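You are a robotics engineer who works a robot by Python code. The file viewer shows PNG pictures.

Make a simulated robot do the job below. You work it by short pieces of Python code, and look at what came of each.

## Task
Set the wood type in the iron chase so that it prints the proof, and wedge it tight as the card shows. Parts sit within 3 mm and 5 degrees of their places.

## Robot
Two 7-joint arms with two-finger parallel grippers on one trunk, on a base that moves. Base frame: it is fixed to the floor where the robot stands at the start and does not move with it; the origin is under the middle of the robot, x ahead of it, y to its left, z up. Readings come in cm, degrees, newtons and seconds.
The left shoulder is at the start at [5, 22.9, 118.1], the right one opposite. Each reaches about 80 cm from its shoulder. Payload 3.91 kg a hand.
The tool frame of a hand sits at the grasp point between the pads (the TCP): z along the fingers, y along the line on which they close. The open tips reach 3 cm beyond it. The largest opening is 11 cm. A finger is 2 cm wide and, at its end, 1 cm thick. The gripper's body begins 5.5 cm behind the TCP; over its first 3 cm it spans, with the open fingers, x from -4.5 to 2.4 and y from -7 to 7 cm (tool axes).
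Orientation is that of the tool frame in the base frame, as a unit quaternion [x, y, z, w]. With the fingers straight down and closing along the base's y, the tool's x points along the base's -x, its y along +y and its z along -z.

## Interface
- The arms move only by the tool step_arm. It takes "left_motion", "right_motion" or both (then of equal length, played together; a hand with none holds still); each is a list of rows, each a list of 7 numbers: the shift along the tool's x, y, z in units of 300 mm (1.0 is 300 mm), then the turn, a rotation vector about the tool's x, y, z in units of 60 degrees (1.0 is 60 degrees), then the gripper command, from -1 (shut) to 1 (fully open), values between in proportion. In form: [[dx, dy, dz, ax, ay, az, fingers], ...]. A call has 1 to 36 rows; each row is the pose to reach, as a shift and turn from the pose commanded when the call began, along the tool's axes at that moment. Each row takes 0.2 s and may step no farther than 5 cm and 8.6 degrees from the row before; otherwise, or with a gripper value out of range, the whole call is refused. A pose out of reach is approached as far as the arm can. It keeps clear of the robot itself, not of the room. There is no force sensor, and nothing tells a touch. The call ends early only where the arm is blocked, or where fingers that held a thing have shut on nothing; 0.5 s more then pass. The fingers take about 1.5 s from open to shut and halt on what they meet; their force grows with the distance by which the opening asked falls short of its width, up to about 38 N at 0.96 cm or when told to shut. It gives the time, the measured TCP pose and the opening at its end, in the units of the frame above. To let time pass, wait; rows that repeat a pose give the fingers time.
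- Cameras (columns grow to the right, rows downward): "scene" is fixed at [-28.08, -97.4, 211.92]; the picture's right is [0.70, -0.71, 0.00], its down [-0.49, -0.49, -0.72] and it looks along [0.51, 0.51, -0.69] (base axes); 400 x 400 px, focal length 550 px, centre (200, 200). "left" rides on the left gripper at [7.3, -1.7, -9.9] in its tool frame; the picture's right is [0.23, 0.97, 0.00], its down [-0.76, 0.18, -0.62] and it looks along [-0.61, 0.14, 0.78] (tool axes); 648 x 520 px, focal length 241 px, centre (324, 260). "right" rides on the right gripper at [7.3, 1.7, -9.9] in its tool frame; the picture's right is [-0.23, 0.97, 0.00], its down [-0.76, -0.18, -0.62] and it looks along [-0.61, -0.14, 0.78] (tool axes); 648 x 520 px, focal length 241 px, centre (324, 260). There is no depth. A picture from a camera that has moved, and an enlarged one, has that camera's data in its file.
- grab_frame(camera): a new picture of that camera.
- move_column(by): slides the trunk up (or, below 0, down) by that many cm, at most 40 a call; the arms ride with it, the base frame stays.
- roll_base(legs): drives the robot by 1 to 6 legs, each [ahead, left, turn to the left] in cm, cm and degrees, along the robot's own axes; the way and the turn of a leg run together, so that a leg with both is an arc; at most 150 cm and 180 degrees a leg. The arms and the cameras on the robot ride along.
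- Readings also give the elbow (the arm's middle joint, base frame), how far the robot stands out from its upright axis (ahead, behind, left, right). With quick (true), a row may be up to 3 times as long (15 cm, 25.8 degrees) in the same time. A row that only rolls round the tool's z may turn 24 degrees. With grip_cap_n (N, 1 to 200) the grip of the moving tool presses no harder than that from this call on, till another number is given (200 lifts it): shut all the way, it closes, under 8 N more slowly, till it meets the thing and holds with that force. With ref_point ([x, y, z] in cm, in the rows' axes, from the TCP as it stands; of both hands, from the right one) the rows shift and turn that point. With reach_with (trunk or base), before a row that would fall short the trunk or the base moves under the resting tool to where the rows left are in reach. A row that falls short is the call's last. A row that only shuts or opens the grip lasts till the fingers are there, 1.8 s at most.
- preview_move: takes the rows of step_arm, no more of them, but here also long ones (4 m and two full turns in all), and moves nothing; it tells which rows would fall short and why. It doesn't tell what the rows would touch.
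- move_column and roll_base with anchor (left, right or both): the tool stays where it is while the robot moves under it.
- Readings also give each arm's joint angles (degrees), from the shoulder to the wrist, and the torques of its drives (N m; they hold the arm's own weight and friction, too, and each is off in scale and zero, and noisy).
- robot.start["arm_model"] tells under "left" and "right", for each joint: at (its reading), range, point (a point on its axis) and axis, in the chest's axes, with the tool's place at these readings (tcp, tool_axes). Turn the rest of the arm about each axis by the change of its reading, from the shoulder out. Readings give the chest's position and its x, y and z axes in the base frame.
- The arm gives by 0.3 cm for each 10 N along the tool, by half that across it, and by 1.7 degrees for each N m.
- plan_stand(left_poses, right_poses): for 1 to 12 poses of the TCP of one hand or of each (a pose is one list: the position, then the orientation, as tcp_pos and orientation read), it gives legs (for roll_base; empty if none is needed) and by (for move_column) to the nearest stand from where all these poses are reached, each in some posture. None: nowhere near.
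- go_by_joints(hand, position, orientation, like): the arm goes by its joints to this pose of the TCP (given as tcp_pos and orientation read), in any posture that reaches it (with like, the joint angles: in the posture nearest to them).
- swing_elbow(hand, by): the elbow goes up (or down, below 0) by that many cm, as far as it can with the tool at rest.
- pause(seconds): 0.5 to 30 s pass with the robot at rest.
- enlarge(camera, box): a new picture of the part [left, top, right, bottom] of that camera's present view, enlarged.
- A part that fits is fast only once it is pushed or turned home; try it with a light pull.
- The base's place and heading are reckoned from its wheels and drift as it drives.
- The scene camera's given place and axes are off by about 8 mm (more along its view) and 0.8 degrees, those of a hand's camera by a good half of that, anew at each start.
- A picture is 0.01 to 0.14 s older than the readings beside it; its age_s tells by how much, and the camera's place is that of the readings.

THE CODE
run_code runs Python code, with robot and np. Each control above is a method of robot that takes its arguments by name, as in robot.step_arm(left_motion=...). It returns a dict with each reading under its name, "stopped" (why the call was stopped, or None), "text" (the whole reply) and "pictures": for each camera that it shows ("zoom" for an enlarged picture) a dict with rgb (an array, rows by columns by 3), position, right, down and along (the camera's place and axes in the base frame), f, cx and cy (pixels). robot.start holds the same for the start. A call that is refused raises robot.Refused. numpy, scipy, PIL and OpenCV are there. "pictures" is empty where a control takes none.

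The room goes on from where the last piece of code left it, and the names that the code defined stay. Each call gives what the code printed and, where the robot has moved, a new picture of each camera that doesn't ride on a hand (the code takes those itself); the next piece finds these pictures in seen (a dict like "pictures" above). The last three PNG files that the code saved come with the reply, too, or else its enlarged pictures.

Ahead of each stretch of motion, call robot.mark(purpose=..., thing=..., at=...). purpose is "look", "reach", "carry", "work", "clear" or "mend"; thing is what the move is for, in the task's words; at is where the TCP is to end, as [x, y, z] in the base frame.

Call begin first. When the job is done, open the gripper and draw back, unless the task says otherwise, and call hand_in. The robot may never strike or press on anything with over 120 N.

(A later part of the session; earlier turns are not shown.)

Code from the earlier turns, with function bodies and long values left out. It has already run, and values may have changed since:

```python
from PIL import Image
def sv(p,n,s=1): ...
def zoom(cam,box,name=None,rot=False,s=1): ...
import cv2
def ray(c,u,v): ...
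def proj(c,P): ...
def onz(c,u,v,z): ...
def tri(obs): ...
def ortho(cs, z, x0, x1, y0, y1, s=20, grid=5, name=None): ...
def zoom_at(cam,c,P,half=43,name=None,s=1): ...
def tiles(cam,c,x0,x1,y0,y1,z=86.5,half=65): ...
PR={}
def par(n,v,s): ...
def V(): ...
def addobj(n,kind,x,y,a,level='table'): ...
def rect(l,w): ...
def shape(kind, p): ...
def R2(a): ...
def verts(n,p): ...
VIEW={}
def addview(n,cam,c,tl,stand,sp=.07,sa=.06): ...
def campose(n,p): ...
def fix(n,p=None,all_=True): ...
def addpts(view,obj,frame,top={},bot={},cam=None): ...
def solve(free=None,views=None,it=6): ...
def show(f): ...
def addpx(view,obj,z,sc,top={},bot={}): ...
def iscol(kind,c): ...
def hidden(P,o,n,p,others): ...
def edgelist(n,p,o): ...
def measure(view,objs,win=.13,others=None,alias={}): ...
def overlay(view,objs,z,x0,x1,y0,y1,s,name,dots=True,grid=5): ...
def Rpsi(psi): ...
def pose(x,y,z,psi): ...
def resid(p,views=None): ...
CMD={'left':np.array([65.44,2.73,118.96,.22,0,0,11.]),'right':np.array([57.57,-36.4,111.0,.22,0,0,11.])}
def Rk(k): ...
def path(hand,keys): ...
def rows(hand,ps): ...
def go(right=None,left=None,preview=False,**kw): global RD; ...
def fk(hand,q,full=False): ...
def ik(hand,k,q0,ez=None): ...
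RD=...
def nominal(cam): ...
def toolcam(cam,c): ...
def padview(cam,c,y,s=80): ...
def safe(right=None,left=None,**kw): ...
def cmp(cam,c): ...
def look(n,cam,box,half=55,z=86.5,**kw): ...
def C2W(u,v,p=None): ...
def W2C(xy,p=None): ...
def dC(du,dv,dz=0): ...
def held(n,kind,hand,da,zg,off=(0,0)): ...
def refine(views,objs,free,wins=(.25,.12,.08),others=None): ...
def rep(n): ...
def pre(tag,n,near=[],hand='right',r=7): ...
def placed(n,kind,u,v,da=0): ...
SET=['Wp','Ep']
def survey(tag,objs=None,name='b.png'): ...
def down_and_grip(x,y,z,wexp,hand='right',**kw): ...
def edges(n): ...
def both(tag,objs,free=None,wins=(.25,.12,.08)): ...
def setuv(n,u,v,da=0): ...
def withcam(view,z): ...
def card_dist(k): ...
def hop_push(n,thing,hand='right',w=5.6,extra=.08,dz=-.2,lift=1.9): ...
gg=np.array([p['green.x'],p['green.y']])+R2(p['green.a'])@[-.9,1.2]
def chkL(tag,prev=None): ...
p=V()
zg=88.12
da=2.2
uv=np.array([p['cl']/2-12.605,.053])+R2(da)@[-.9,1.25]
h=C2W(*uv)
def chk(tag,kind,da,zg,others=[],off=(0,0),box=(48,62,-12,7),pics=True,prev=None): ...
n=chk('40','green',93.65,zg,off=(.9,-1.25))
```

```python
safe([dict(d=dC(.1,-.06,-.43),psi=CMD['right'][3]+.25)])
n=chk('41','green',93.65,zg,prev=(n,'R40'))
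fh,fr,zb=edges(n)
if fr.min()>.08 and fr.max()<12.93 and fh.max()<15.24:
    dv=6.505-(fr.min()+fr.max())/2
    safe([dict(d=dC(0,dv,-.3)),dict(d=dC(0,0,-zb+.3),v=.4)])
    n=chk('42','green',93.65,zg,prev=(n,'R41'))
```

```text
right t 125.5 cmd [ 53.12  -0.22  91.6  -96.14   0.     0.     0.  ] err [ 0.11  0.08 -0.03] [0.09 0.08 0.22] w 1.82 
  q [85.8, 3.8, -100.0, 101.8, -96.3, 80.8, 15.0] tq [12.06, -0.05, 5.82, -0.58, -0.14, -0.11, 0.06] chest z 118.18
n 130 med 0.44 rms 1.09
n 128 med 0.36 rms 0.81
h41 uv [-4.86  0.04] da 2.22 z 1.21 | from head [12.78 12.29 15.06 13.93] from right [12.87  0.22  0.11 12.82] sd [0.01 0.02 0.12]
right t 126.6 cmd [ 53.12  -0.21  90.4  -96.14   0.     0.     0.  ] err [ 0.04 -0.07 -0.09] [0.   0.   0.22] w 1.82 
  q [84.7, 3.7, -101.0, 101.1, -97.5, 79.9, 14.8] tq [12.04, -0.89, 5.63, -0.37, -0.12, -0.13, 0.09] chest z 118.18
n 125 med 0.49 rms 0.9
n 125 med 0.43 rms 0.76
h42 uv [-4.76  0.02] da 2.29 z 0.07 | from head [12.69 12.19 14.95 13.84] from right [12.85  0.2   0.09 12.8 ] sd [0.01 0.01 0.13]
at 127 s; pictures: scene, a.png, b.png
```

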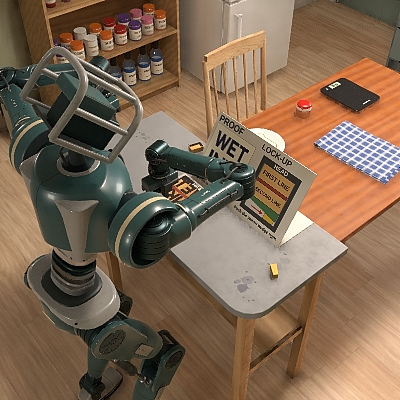

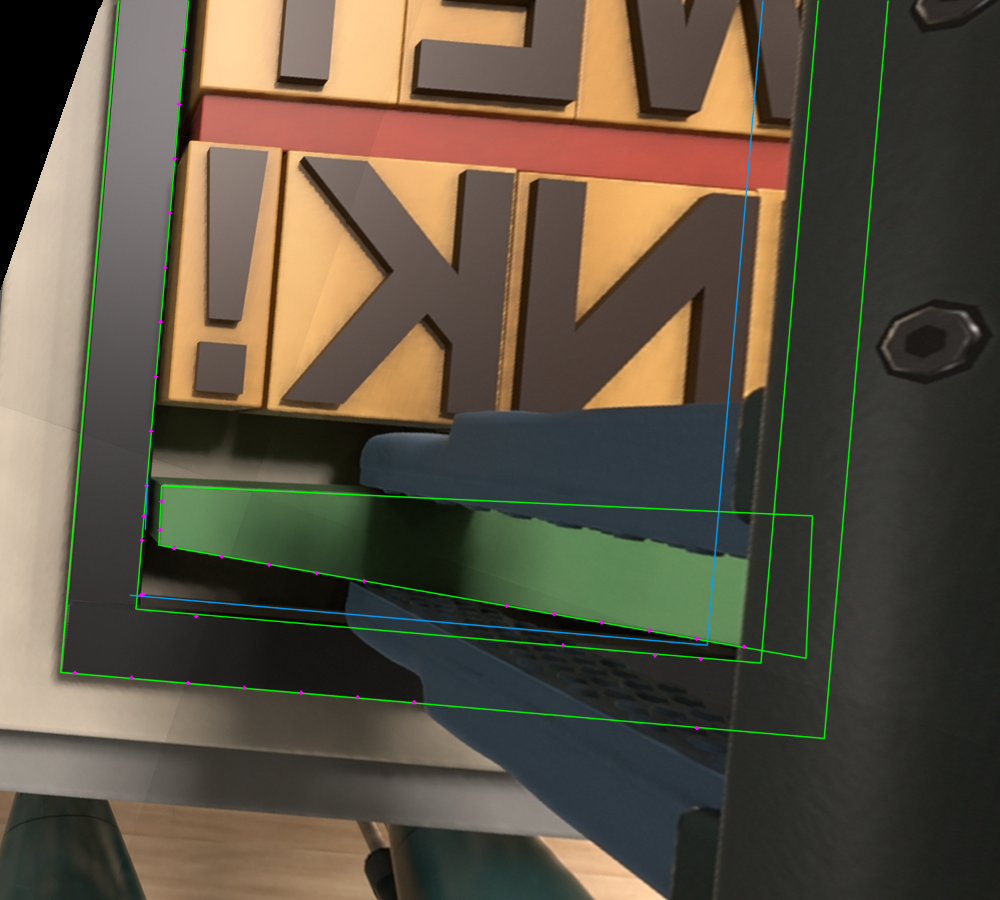

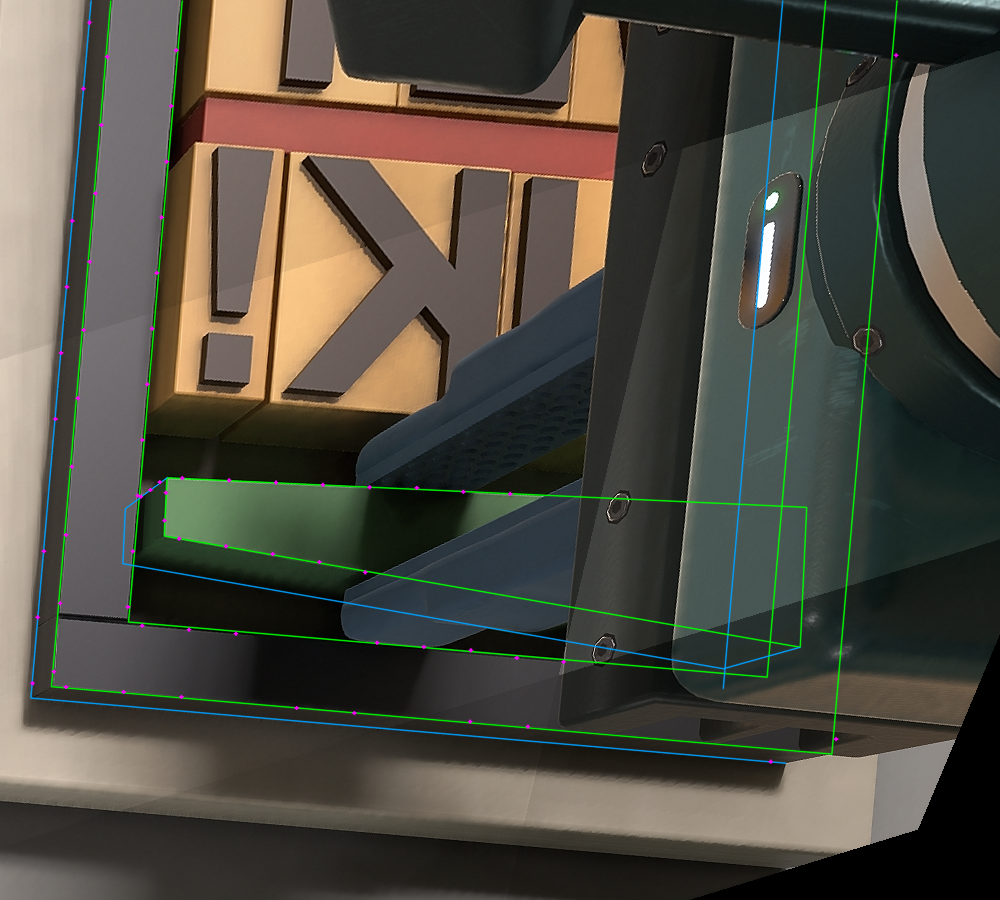

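```python
robot.mark(purpose='work',thing='green wedge',at=list(CMD['right'][:3]+dC(-1.85,-.7,-.05)))
go([dict(w=2.35),dict(d=[0,0,1.4],v=.8),dict(d=dC(-3.65,-.7,0),v=1.9,arc=.2,psi=V()['chase.a']-90),dict(n=1),dict(d=[0,0,-1.45],v=.8),dict(d=dC(1.8,0,0),v=.45)])
placed('greenp','green',V()['cl']/2-11.15,0);SET.append('greenp')
def both(tag,objs,free=None,wins=(.25,.12,.08)):
    look('R'+tag,'right',(48,62,-12,7),half=90,z=87);look('L'+tag,'left',(48,70,-12,7),half=50,z=87)
    refine(['R'+tag,'L'+tag],['chase']+objs,free or objs,wins=wins,others=list(set(['chase']+objs+SET)))
    for v,nm in (('R','a.png'),('L','b.png')): overlay(v+tag,['chase']+objs,87.9,46,64,-12,8,50,nm,grid=0)
both('43',['greenp'])
```

```text
right t 129.8 cmd [ 51.22  -0.74  90.35 -94.94   0.     0.     2.35] err [ 0.06 -0.03 -0.08] [ 0.08  0.08 -0.  ] w 2.31 
  q [85.3, 4.2, -102.1, 105.4, -97.9, 79.2, 17.6] tq [11.89, 0.15, 5.5, -0.69, -0.18, -0.04, 0.07] chest z 118.17
n 129 med 0.67 rms 2.02
n 121 med 0.6 rms 0.97
n 120 med 0.36 rms 0.8
greenp uv [-3.42 -0.09] da 0.05 z 0.00 | from head [11.1  11.09 13.86 12.25] from right [12.74  0.08  0.08 12.74] sd [0.01 0.01 0.14]
at 130 s; pictures: scene, a.png, b.png
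```

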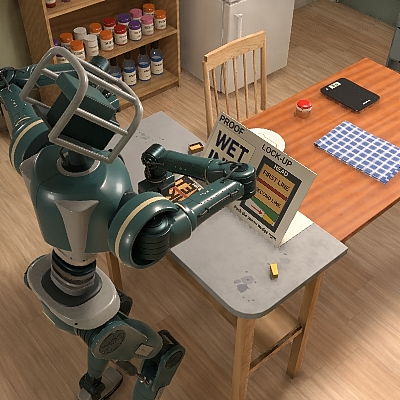

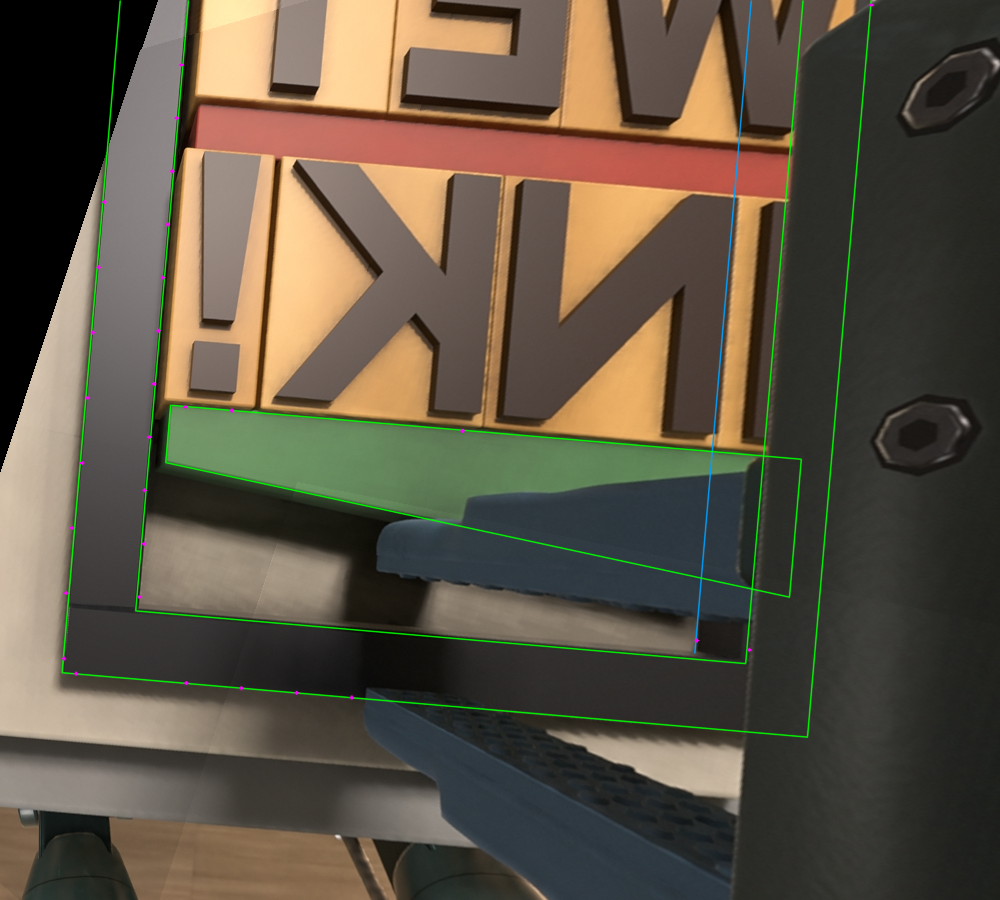

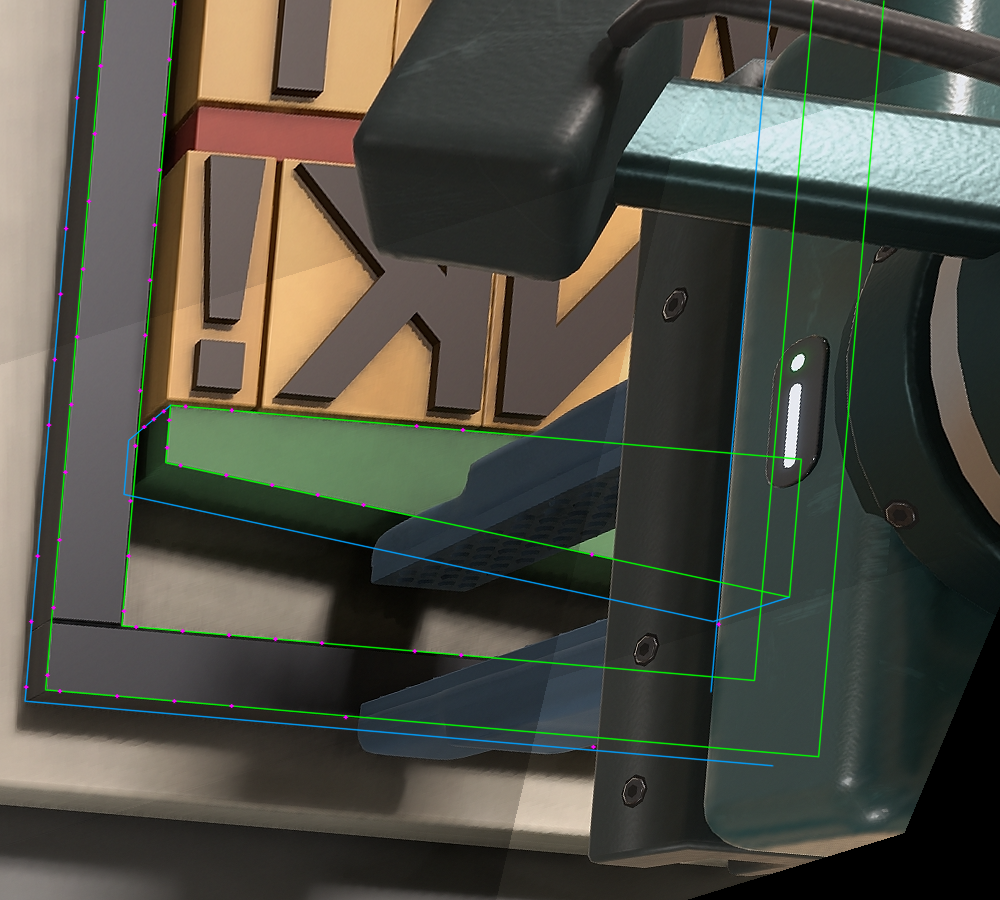

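```python
p=V()
gy=np.array([p['yellow.x'],p['yellow.y']])+R2(p['yellow.a'])@[.25,0]
robot.mark(purpose='reach',thing='yellow wedge',at=[*gy,88.15])
safe([dict(d=dC(-.3,0,1.2)),dict(z=93.3,v=2.6),dict(p=[gy[0]-.5,gy[1]+2.5,92.3],psi=p['yellow.a'],w=5.3,arc=1,v=4),dict(p=[*gy,90.2],n=2)])
m=pre('44','yellow',[])
survey('44',['greenp','Xp'])
```

```text
right t 133.2 cmd [ 59.18 -41.81  90.2  -35.76   0.     0.     5.3 ] err [ 0.02 -0.08 -0.11] [ 0.07 -0.14 -0.35] w 5.28 
  q [91.5, 72.9, -108.8, 111.8, -96.3, 73.6, -104.1] tq [9.47, -0.18, 5.32, -0.39, -0.11, 0.03, 0.13] chest z 118.13
n 39 med 0.09 rms 0.18
n 35 med 0.1 rms 0.19
n 35 med 0.1 rms 0.19
moved by [-0.09 -0.1  -0.04] n 35
cam fit-cmd [ 0.03  0.02 -0.15]
n 173 med 0.14 rms 1.18
n 161 med 0.12 rms 0.86
greenp uv [-3.43 -0.1 ] da 0.08 z 0.00 | from head [11.11 11.09 13.86 12.26] from right [12.74  0.08  0.07 12.73] sd [0.01 0.01 0.09]
Xp uv [-0.92  5.51] da 1.62 z 0.00 | from head [ 6.14  6.09 11.04 11.09] from right [12.96 11.21 11.06 12.82] sd [0.02 0.01 0.36]
at 133 s; pictures: scene, a.png, b.png
```

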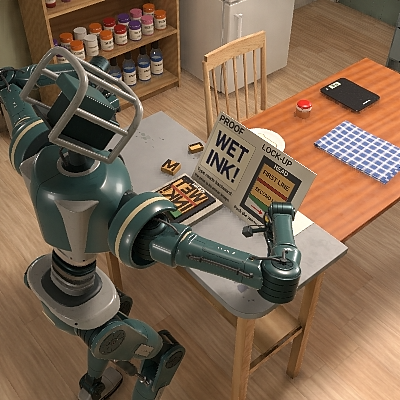

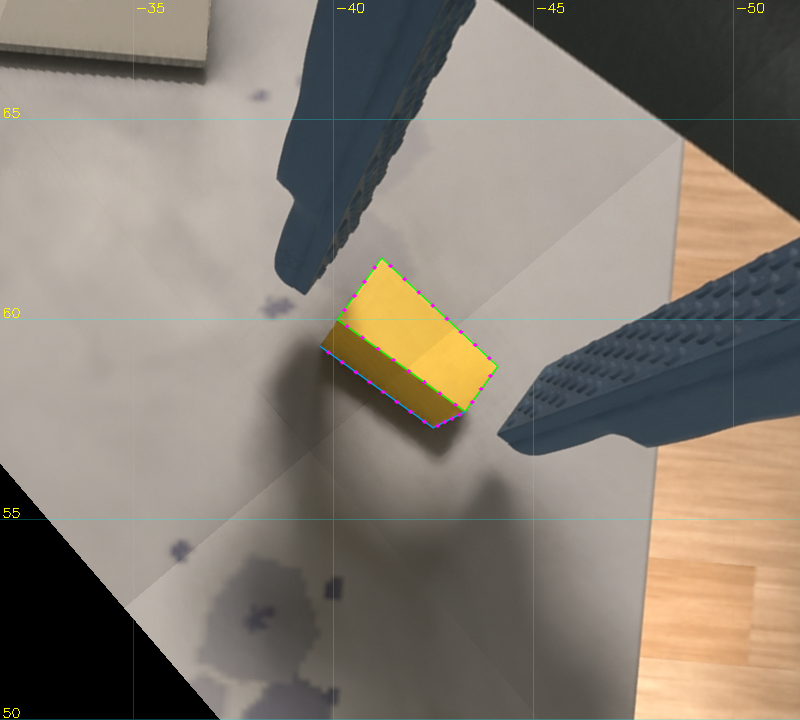

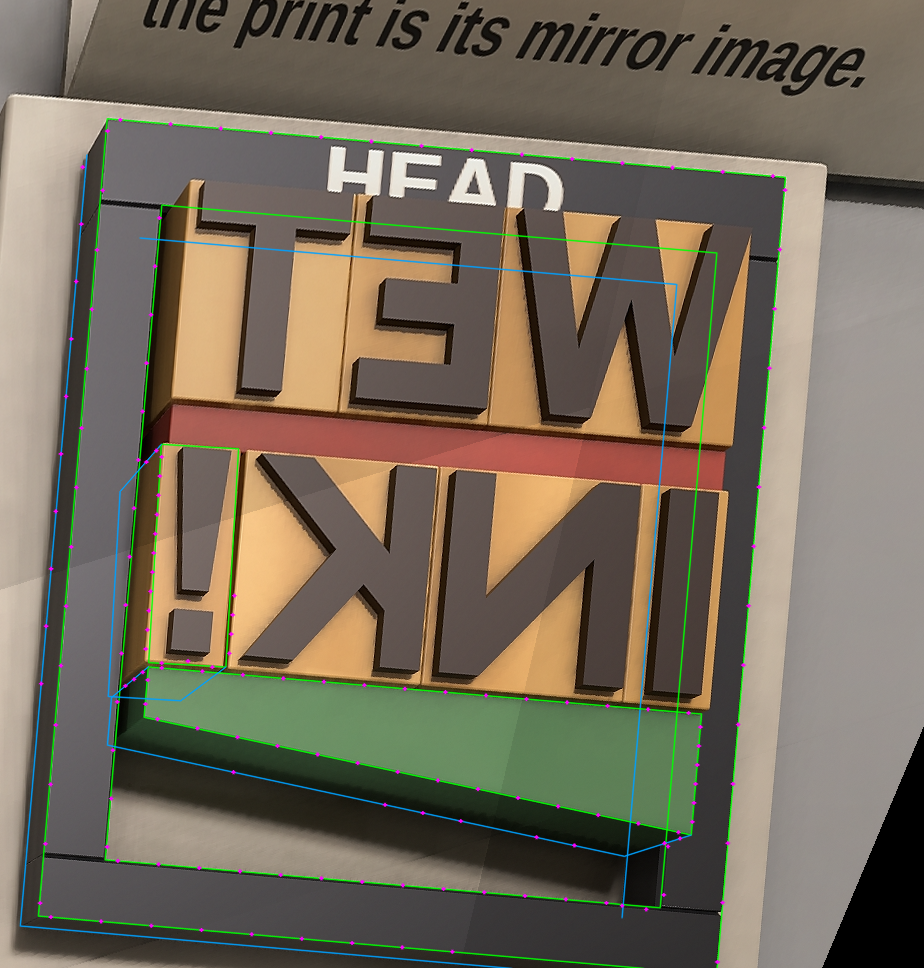

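```python
p=V();zg=88.14
down_and_grip(gy[0]-.12,gy[1]-.12,88.24,3.95,psi=p['yellow.a']+.15)
robot.mark(purpose='carry',thing='yellow wedge',at=[*C2W(-p['cl']/2+.4+.25,1.8),zg+p['hs']])
h=C2W(-p['cl']/2+.4+.25,1.8)
safe([dict(d=[-.3,.5,4.6],v=1.7),dict(p=[*h,93.3],psi=p['chase.a'],arc=.8),dict(z=zg+p['hs']+2.1,v=.7)])
n=chk('45','yellow',0,zg,off=(-.25,0))
```

```text
right t 133.9 cmd [ 59.06 -41.93  88.24 -35.61   0.     0.     5.3 ] err [ 0.1  -0.05 -0.09] [-0.04 -0.11  0.22] w 5.28 
  q [89.1, 72.2, -109.6, 110.7, -97.9, 71.0, -104.4] tq [8.73, -0.21, 5.23, -0.4, -0.13, -0.12, 0.13] chest z 118.13
right t 135.1 cmd [ 59.06 -41.93  88.24 -35.61   0.     0.     0.  ] err [ 0.1  -0.04 -0.08] [-0.04 -0.11  0.22] w 3.92 
  q [89.2, 72.2, -109.6, 110.8, -97.9, 71.0, -104.3] tq [8.91, -0.01, 5.18, -0.51, -0.01, -0.05, 0.08] chest z 118.13
right t 139.1 cmd [51.92  0.47 92.4  -4.94  0.    0.    0.  ] err [-0.11 -0.05  0.07] [0.12 0.11 0.01] w 3.92 
  q [88.8, 2.1, -101.1, 102.8, -93.7, 79.2, -73.8] tq [12.04, 0.34, 5.55, -0.76, -0.04, -0.06, 0.07] chest z 118.1
n 181 med 0.39 rms 1.4
n 180 med 0.29 rms 0.9
n 177 med 0.26 rms 0.7
h45 uv [-7.21  1.92] da -0.37 z 1.93 | from head [12.96 13.49 14.9  14.88] from right [10.4   6.42  6.43 10.41] sd [0.01 0.01 0.28]
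at 139 s; pictures: scene, a.png, b.png
```

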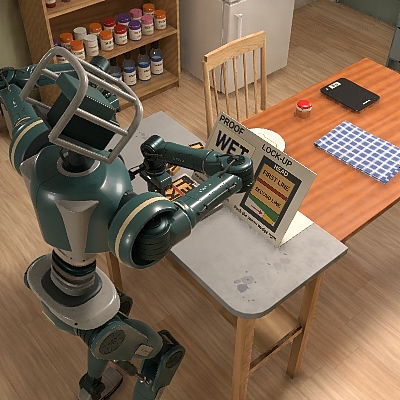

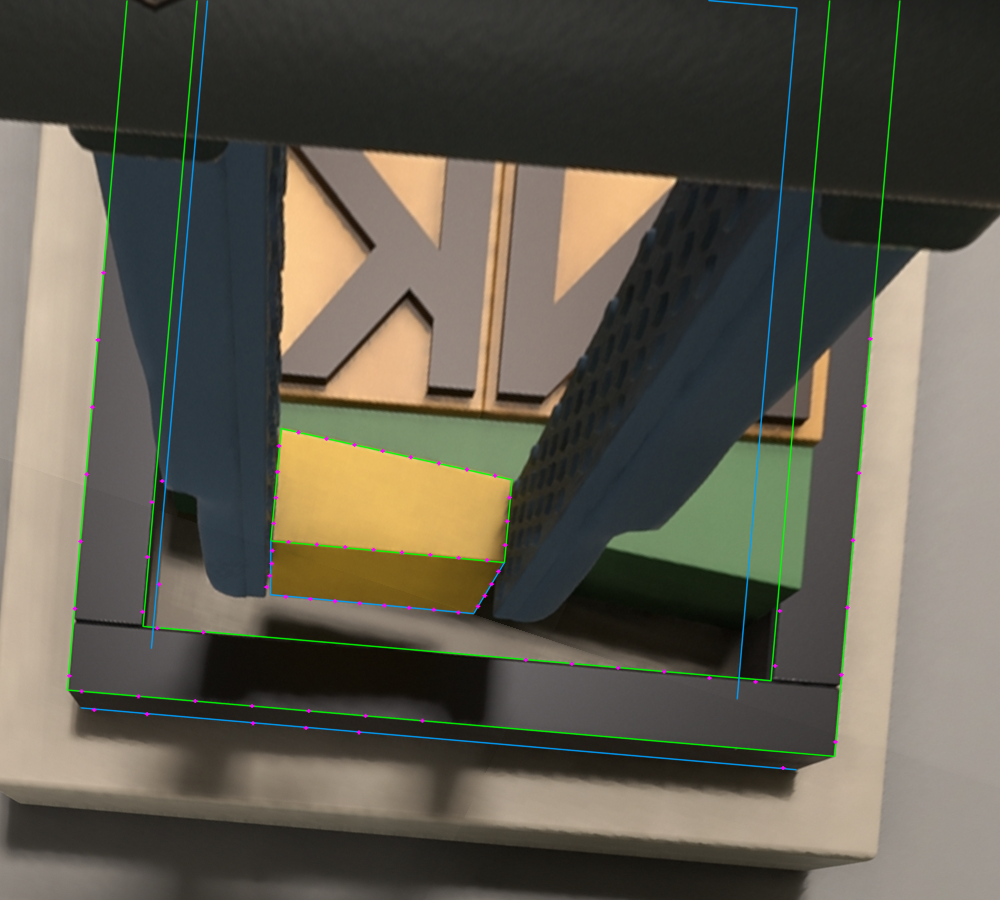

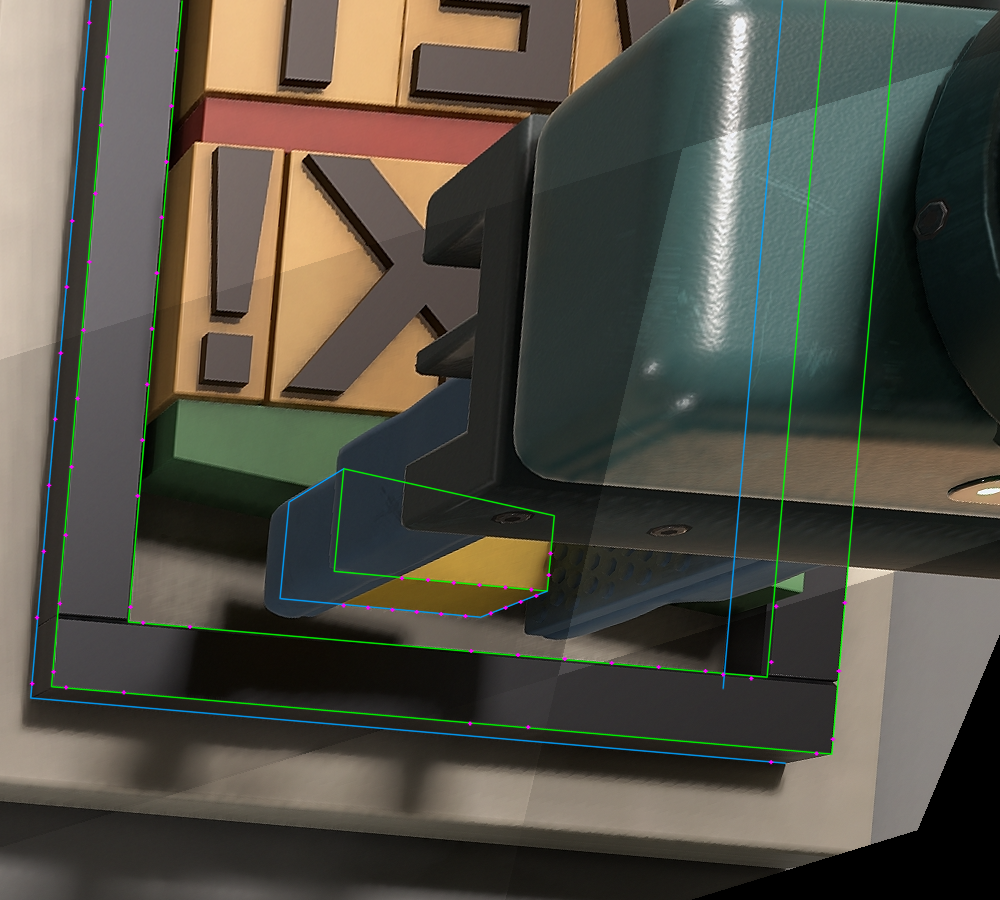

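```python
safe([dict(d=dC(-.1,0,-1.3),v=.7,psi=CMD['right'][3]+.3),dict(d=dC(-.08,-.2,-.58))])
assert abs(RD['right_tcp_pos'][2]-CMD['right'][2])<.3
robot.mark(purpose='work',thing='yellow wedge',at=list(CMD['right'][:3]+dC(-.15,-5.6,0)))
go([dict(d=dC(-.15,-2,0),v=1.05),dict(d=dC(0,-2.3,0),v=.8)])
n=chk('46','yellow',0,zg,prev=(n,'R45'),others=['greenp'])
```

```text
right t 140.0 cmd [51.73  0.29 90.52 -4.64  0.    0.    0.  ] err [-0.08 -0.18 -0.04] [ 0.12  0.11 -0.29] w 3.92 
  q [87.1, 2.3, -103.1, 102.9, -95.9, 77.6, -73.4] tq [11.49, 0.1, 5.61, -0.41, -0.02, -0.11, 0.05] chest z 118.1
right t 141.5 cmd [51.21 -3.98 90.52 -4.64  0.    0.    0.  ] err [ 0.   -0.1   0.02] [ 0.11 -0.   -0.29] w 3.92 
  q [87.9, 9.9, -104.2, 111.1, -97.3, 76.9, -72.6] tq [11.25, -0.56, 5.33, -0.61, 0.05, -0.04, 0.04] chest z 118.1
n 194 med 0.3 rms 1.28
n 183 med 0.25 rms 0.62
h46 uv [-7.55 -2.73] da 0.09 z 0.07 | from head [13.32 13.82 15.23 15.23] from right [5.77 1.79 1.79 5.77] sd [0.01 0.01 0.26]
greenp uv [-3.41 -0.1 ] da 0.07 z 0.00 | from head [11.1  11.08 13.85 12.25] from right [12.74  0.08  0.07 12.74] sd [0.01 0.01 0.14]
at 141 s; pictures: scene, a.png, b.png
```

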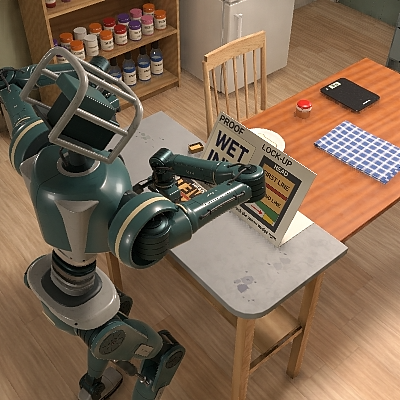

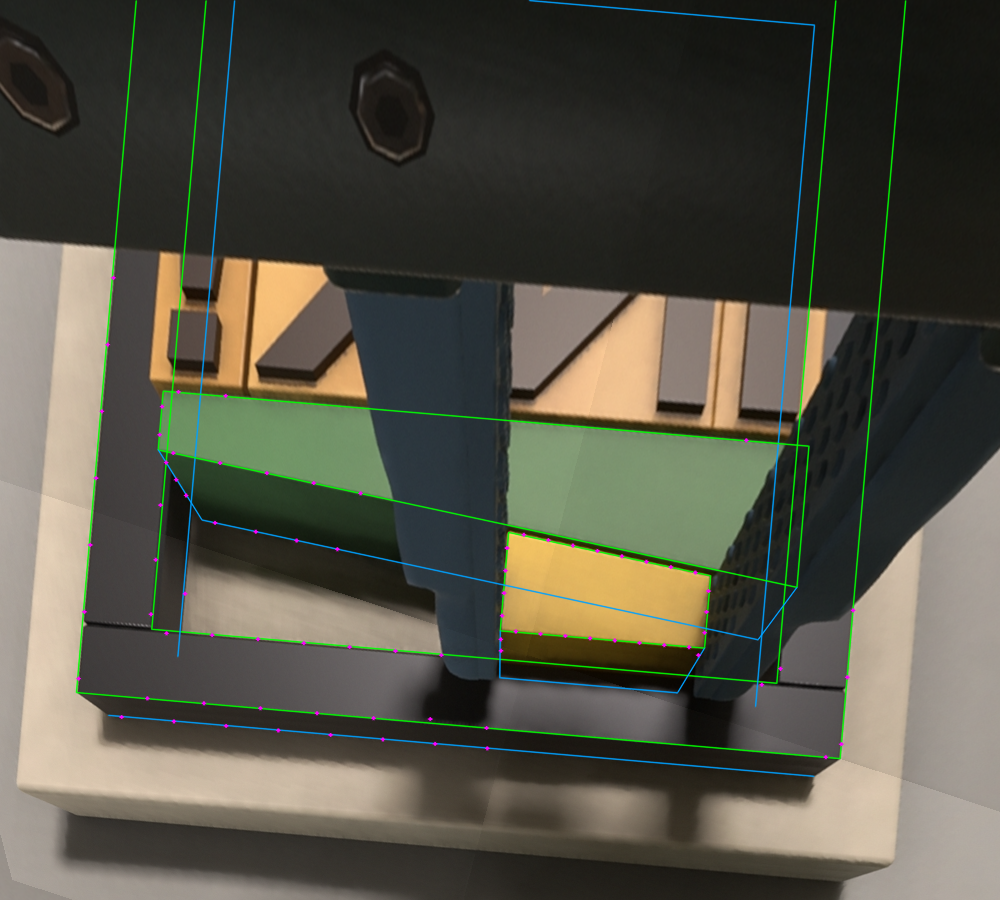

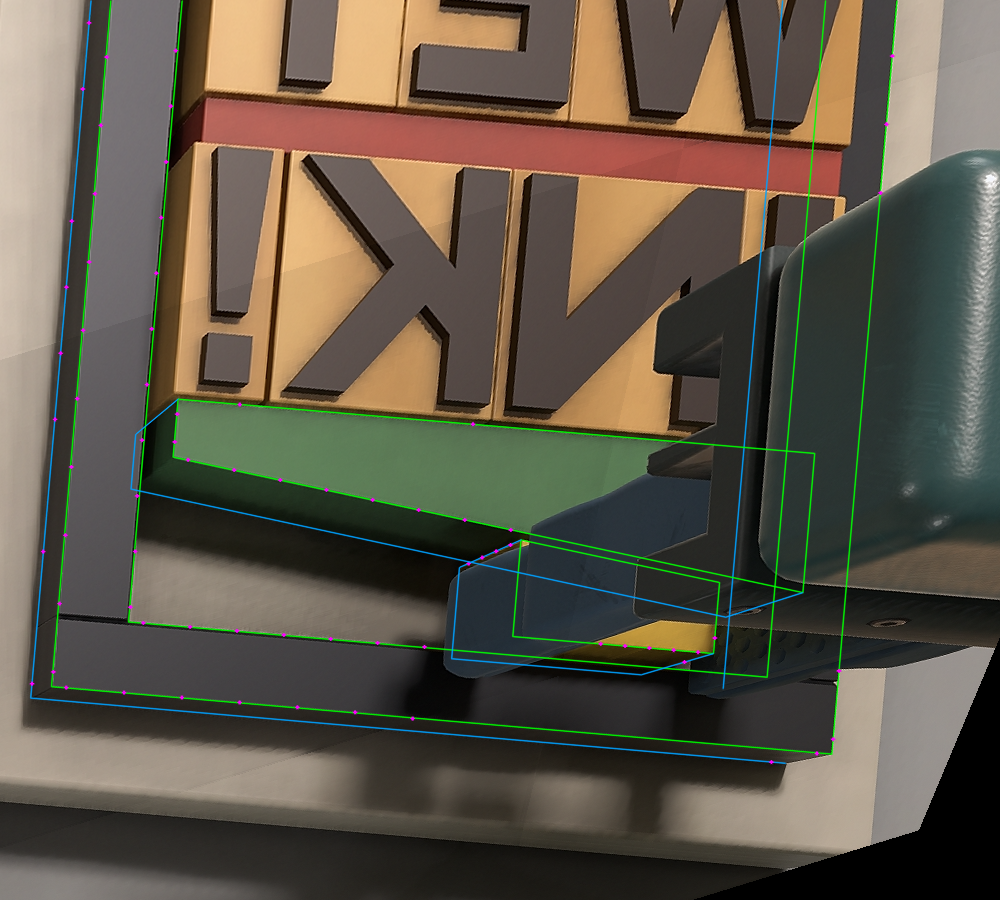

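```python
TQ0=np.array([11.2,-.3,5.35,-.55,.02,-.06,.05])
def force():
    q=np.array(RD['right_joint angles']);P,R,pts,ax=fk('right',q,True);tip=P+R[:,2]*2.7
    J=np.cross(ax,(tip-pts)/100);w=1/np.array([.4,.5,.25,.25,.08,.08,.06])
    return np.linalg.lstsq(J*w[:,None],(np.array(RD['right_joint torques'])-TQ0)*w,rcond=None)[0]
print(force())
go([dict(d=dC(-.04,-1.35,-.05),v=.35)],grip_cap_n=35)
print('F',force())
n=chk('47','yellow',0,zg,prev=(n,'R46'),others=['greenp'])
```

```text
[-0.07 -0.08  0.07]
right t 142.5 cmd [51.05 -5.32 90.47 -4.64  0.    0.    0.  ] err [ 0.1  -0.02 -0.06] [ 0.34 -0.01  0.28] w 3.88 
  q [88.1, 12.3, -104.8, 113.4, -98.0, 76.6, -73.0] tq [11.08, -0.13, 4.29, -0.17, 0.21, 0.11, 0.07] chest z 118.11
F [-0.73 -1.09 -1.65]
n 195 med 0.29 rms 0.8
n 194 med 0.27 rms 0.57
h47 uv [-7.58 -4.04] da 0.45 z -0.03 | from head [13.36 13.83 15.24 15.27] from right [4.47 0.48 0.47 4.46] sd [0.01 0.01 0.23]
greenp uv [-3.41 -0.09] da 0.05 z 0.00 | from head [11.09 11.08 13.85 12.24] from right [12.75  0.09  0.09 12.75] sd [0.01 0.01 0.16]
at 143 s; pictures: scene, a.png, b.png
```

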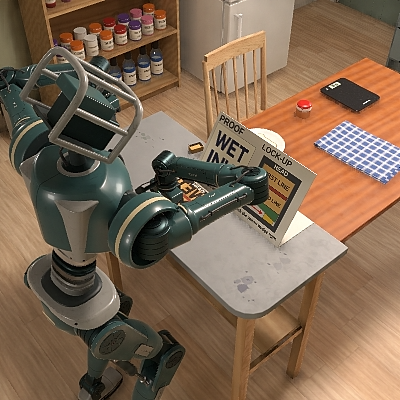

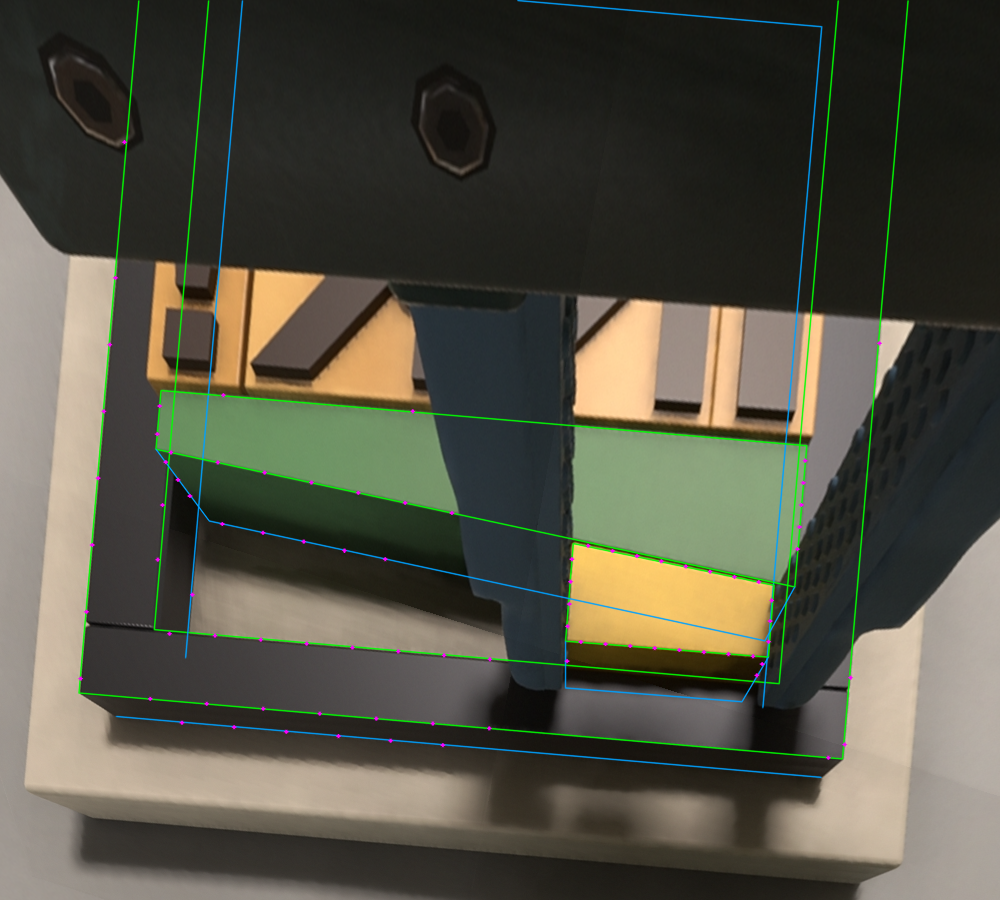

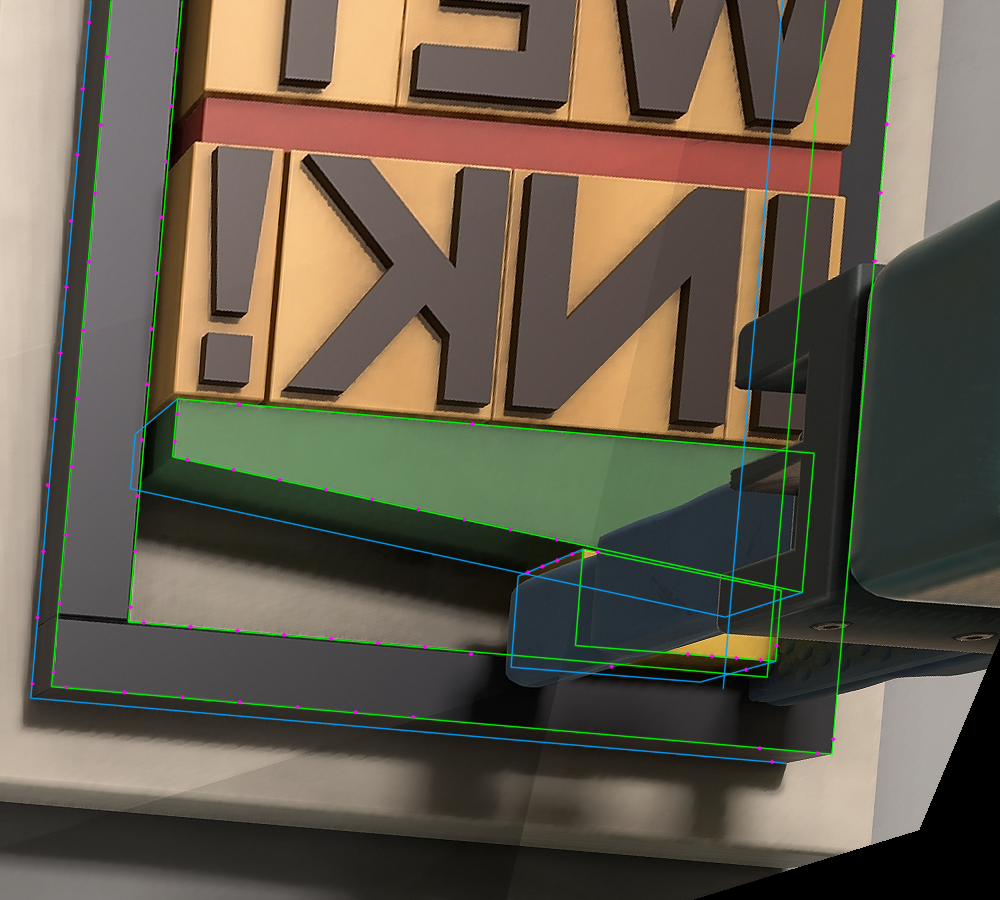

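```python
go([dict(d=dC(0,-.4,0),v=.14)])
print('F',force())
n=chk('48','yellow',0,zg,prev=(n,'R48' if False else 'R47'),others=['greenp'])
```

```text
right t 143.4 cmd [51.02 -5.72 90.47 -4.64  0.    0.    0.  ] err [ 0.06  0.07 -0.08] [ 0.23 -0.01  0.17] w 3.88 
  q [88.2, 12.8, -104.9, 114.0, -98.2, 76.6, -72.9] tq [11.36, 0.06, 4.9, 0.46, 0.28, -0.09, 0.08] chest z 118.1
F [-1.44 -0.41  0.11]
n 188 med 0.26 rms 0.93
n 192 med 0.25 rms 0.63
h48 uv [-7.59 -4.33] da 0.36 z -0.03 | from head [13.36 13.84 15.25 15.28] from right [4.18 0.2  0.19 4.17] sd [0.01 0.01 0.23]
greenp uv [-3.41 -0.08] da 0.02 z 0.00 | from head [11.09 11.08 13.85 12.24] from right [12.75  0.09  0.09 12.75] sd [0.01 0.01 0.13]
at 143 s; pictures: scene, a.png, b.png
```

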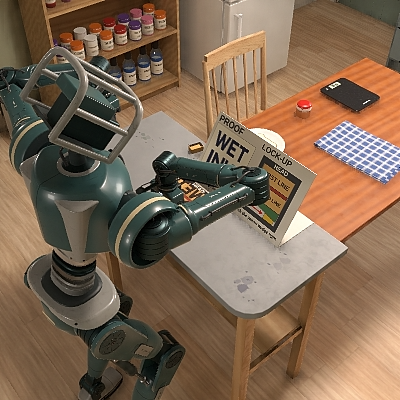

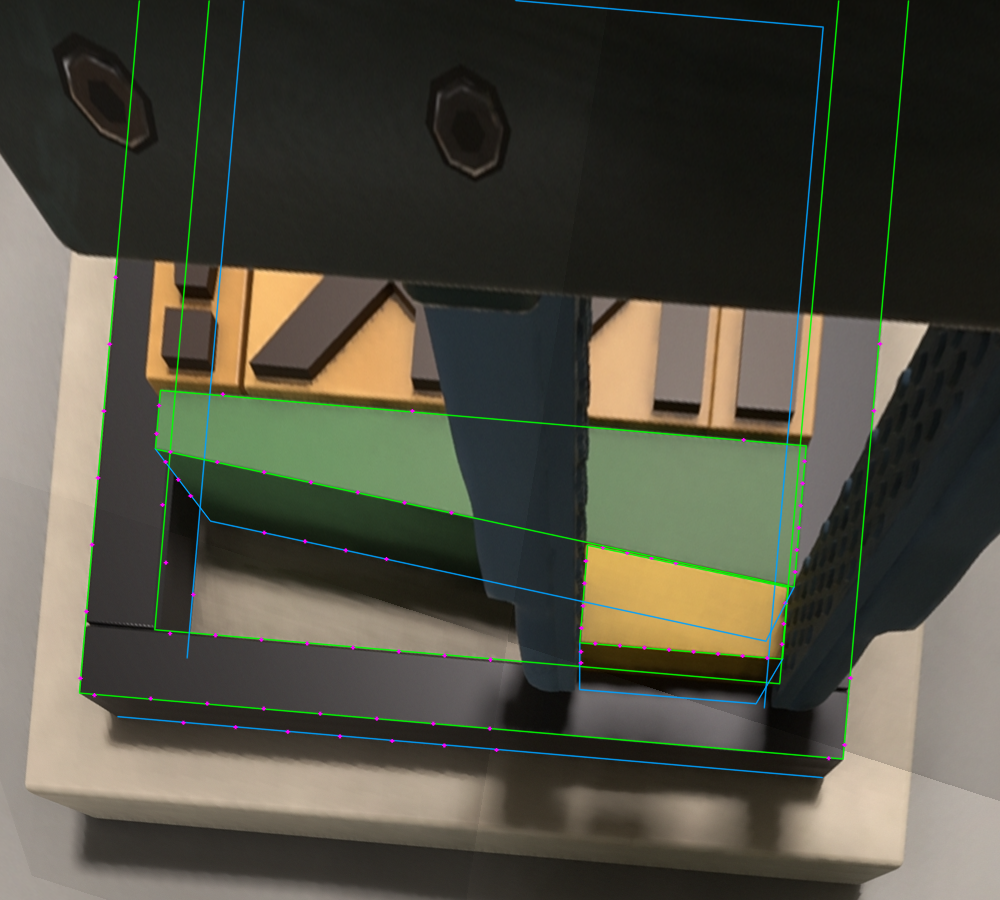

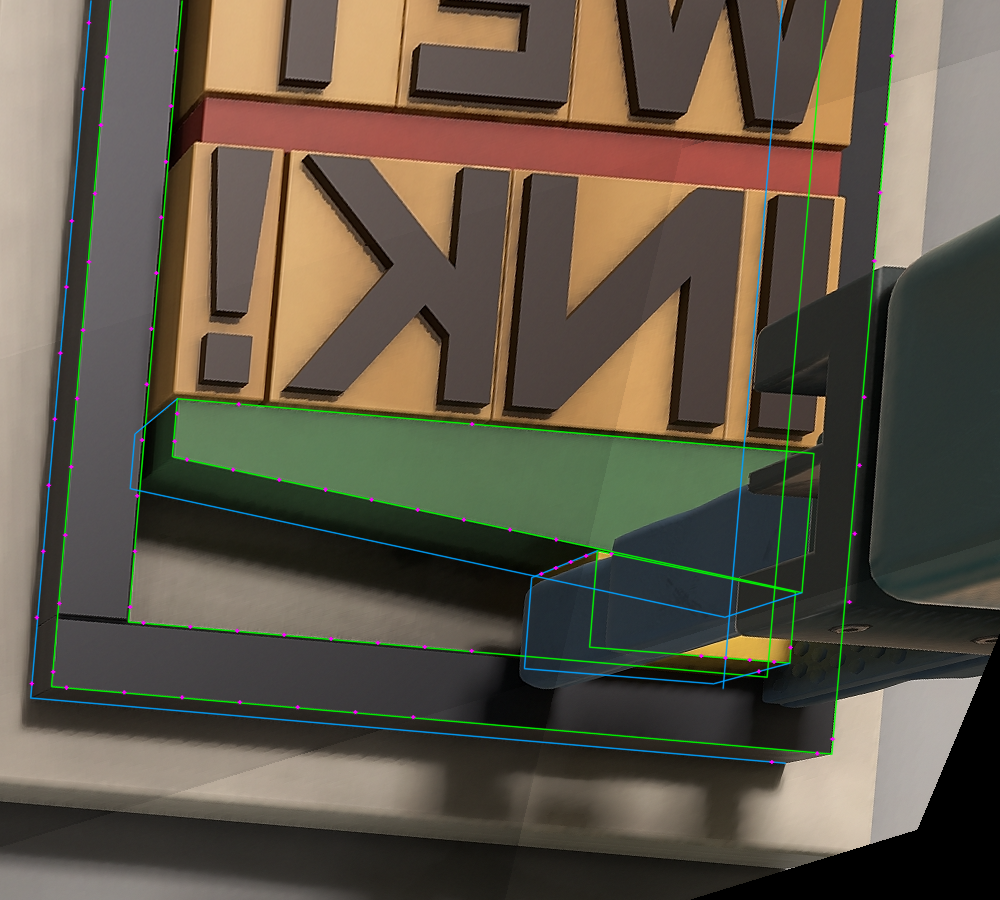

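```python
def corth(view,z,u0,u1,v0,v1,s=60,pose=None):
    p=V();cs=fix(view,p)
    if pose: o,R=campose(pose,p);cs=[dict(t,position=o,right=R[:,0],down=R[:,1],along=R[:,2]) for t in cs]
    B=np.eye(3);B[:2,:2]=R2(-p['chase.a']);O=np.array([p['chase.x'],p['chase.y'],0])
    cs=[dict(t,position=B@(t['position']-O),right=B@t['right'],down=B@t['down'],along=B@t['along']) for t in cs]
    return ortho(cs,z,u0,u1,v0,v1,s,0)
def shifts(va,vb,regs):
    for nm,(u0,u1,v0,v1,z) in regs.items():
        A=cv2.cvtColor(corth(va,z,u0,u1,v0,v1,60,va),cv2.COLOR_RGB2GRAY).astype(np.float32);out=[]
        for v in vb:
            B=cv2.cvtColor(corth(v,z,u0,u1,v0,v1,60,va),cv2.COLOR_RGB2GRAY).astype(np.float32)
            hp=lambda x:cv2.GaussianBlur(np.log(x+10),(0,0),1.2)-cv2.GaussianBlur(np.log(x+10),(0,0),5)
            try: cc,M=cv2.findTransformECC(hp(A),hp(B),np.eye(2,3,dtype=np.float32),cv2.MOTION_TRANSLATION);out.append('%s du %.3f dv %.3f (%.2f)'%(v,-M[1,2]/60,-M[0,2]/60,cc))
            except Exception: out.append('-')
        print(nm,out)
REG={'head':(7.9,9.8,1,3.3,87.1),'corner':(-9.6,-7,5.5,8.5,87.1),'T':(3,7.4,3,6.2,88.2),'E':(3,7.4,-.7,2.3,88.2),'W':(3,5,-5,-1.5,88.2),'!':(-3.3,1.4,4.8,6.4,88.2),'K':(-3.3,1.4,.4,4.4,88.2),'N':(-3.3,1.4,-3.5,0,88.2),'green':(-5.2,-3.7,4,6.6,87.9)}
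shifts('L44',['L46','L47','L48'],REG)
Image.fromarray(corth('R48',87.12,-10,-3,-8.5,0,120)).save('a.png')
Image.fromarray(np.vstack([corth('R17',87.12,6.3,9,-3,8.5,90),corth('R13',87.12,6.3,9,-3,8.5,90),corth('R43',87.12,-9.5,-6,-3,8.5,90)])).save('b.png')
```

```text
head ['L46 du 0.004 dv 0.009 (0.99)', 'L47 du 0.003 dv 0.022 (0.99)', 'L48 du 0.005 dv -0.007 (0.99)']
corner ['L46 du 0.006 dv 0.008 (0.97)', 'L47 du 0.007 dv 0.015 (0.98)', 'L48 du -0.002 dv -0.003 (0.98)']
T ['L46 du 0.005 dv 0.009 (0.99)', 'L47 du 0.003 dv 0.017 (0.99)', 'L48 du 0.004 dv -0.007 (0.99)']
E ['L46 du 0.004 dv 0.010 (0.99)', 'L47 du 0.004 dv 0.020 (0.99)', 'L48 du 0.003 dv -0.007 (0.99)']
W ['L46 du 0.006 dv 0.010 (0.99)', 'L47 du 0.007 dv 0.020 (0.99)', 'L48 du 0.005 dv -0.008 (0.99)']
! ['L46 du 0.005 dv 0.009 (0.99)', 'L47 du 0.006 dv 0.018 (0.99)', 'L48 du -0.000 dv -0.006 (0.99)']
K ['L46 du 0.005 dv 0.010 (0.99)', 'L47 du 0.006 dv 0.018 (0.99)', 'L48 du -0.000 dv -0.006 (0.99)']
N ['L46 du 0.006 dv 0.010 (0.79)', 'L47 du 0.008 dv 0.018 (0.95)', 'L48 du 0.000 dv -0.006 (0.98)']
green ['L46 du 0.005 dv 0.008 (0.99)', 'L47 du 0.006 dv 0.015 (0.99)', 'L48 du -0.001 dv -0.006 (0.99)']
at 143 s; pictures: a.png, b.png
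```

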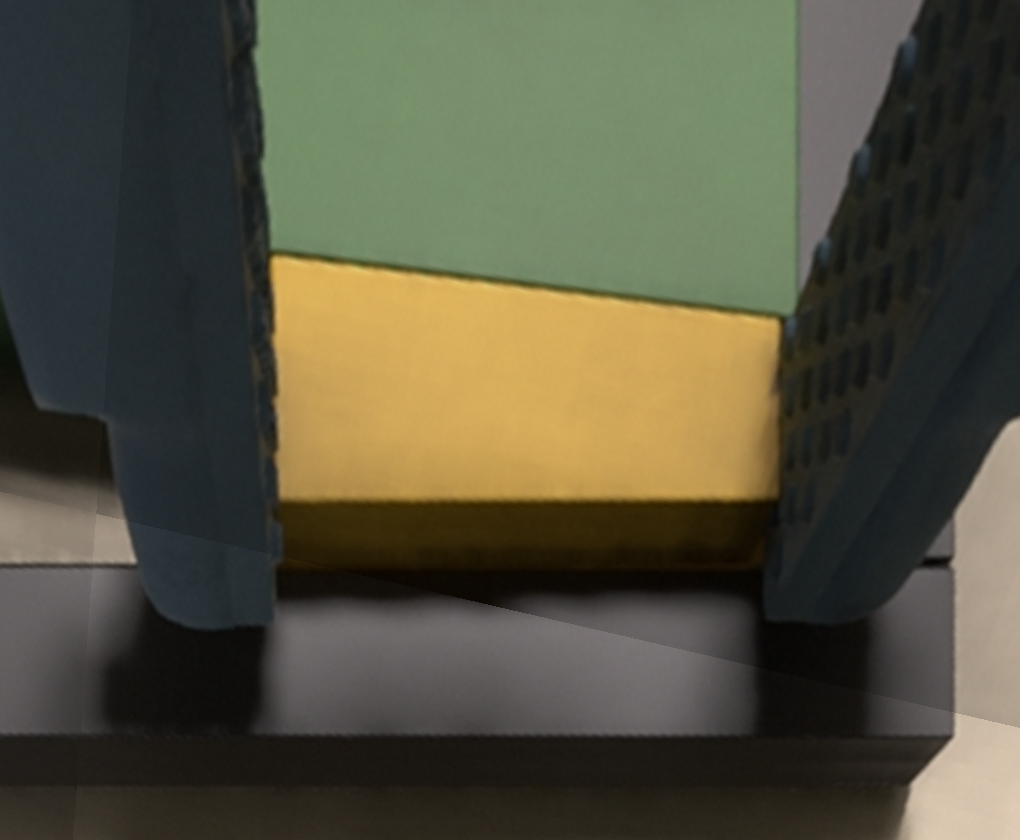

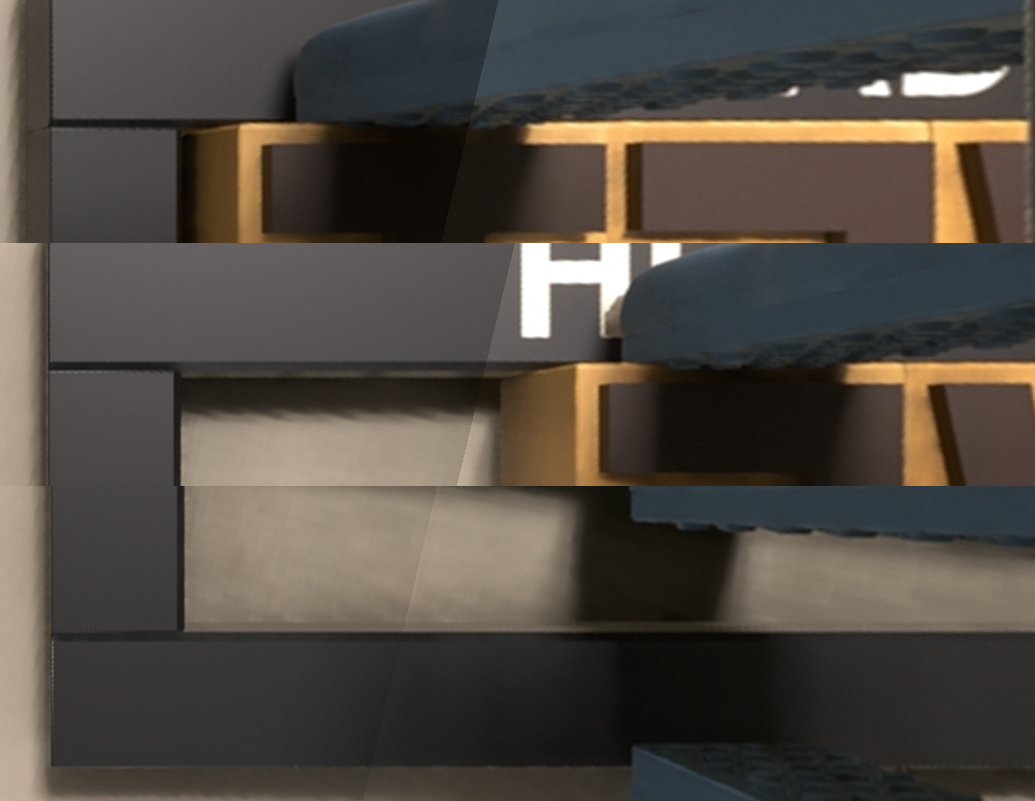

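```python
go([dict(d=dC(0,-.3,0),v=.1)])
print('F',force())
n=chk('49','yellow',0,zg,prev=('h48','R48'),others=['greenp'],pics=False)
shifts('L44',['L49'],REG)
Image.fromarray(corth('R49',87.12,-10,-3,-8.5,0,120)).save('a.png')
```

```text
right t 144.3 cmd [50.99 -6.02 90.47 -4.64  0.    0.    0.  ] err [ 0.14  0.18 -0.05] [ 0.45 -0.25  0.17] w 3.88 
  q [88.2, 13.4, -104.9, 114.5, -98.4, 76.3, -73.0] tq [11.1, 0.94, 3.89, 0.89, 0.7, 0.8, 0.04] chest z 118.1
F [-2.5  -4.8   1.03]
n 186 med 0.27 rms 0.87
n 190 med 0.23 rms 0.54
h49 uv [-7.58 -4.51] da 0.15 z -0.04 | from head [13.34 13.84 15.25 15.26] from right [4.   0.01 0.01 3.99] sd [0.01 0.01 0.36]
greenp uv [-3.43 -0.09] da 0.39 z 0.00 | from head [11.15 11.06 13.83 12.3 ] from right [12.74  0.08  0.06 12.74] sd [0.01 0.01 0.14]
head ['L49 du 0.006 dv -0.028 (0.99)']
corner ['L49 du 0.001 dv -0.022 (0.98)']
T ['L49 du 0.006 dv -0.029 (0.99)']
E ['L49 du 0.004 dv -0.029 (0.99)']
W ['L49 du 0.010 dv -0.027 (0.99)']
! ['L49 du 0.001 dv -0.027 (0.99)']
K ['L49 du 0.002 dv -0.028 (0.99)']
N ['L49 du -0.000 dv -0.023 (0.95)']
green ['L49 du -0.055 dv -0.039 (0.97)']
at 144 s; pictures: scene, a.png
```

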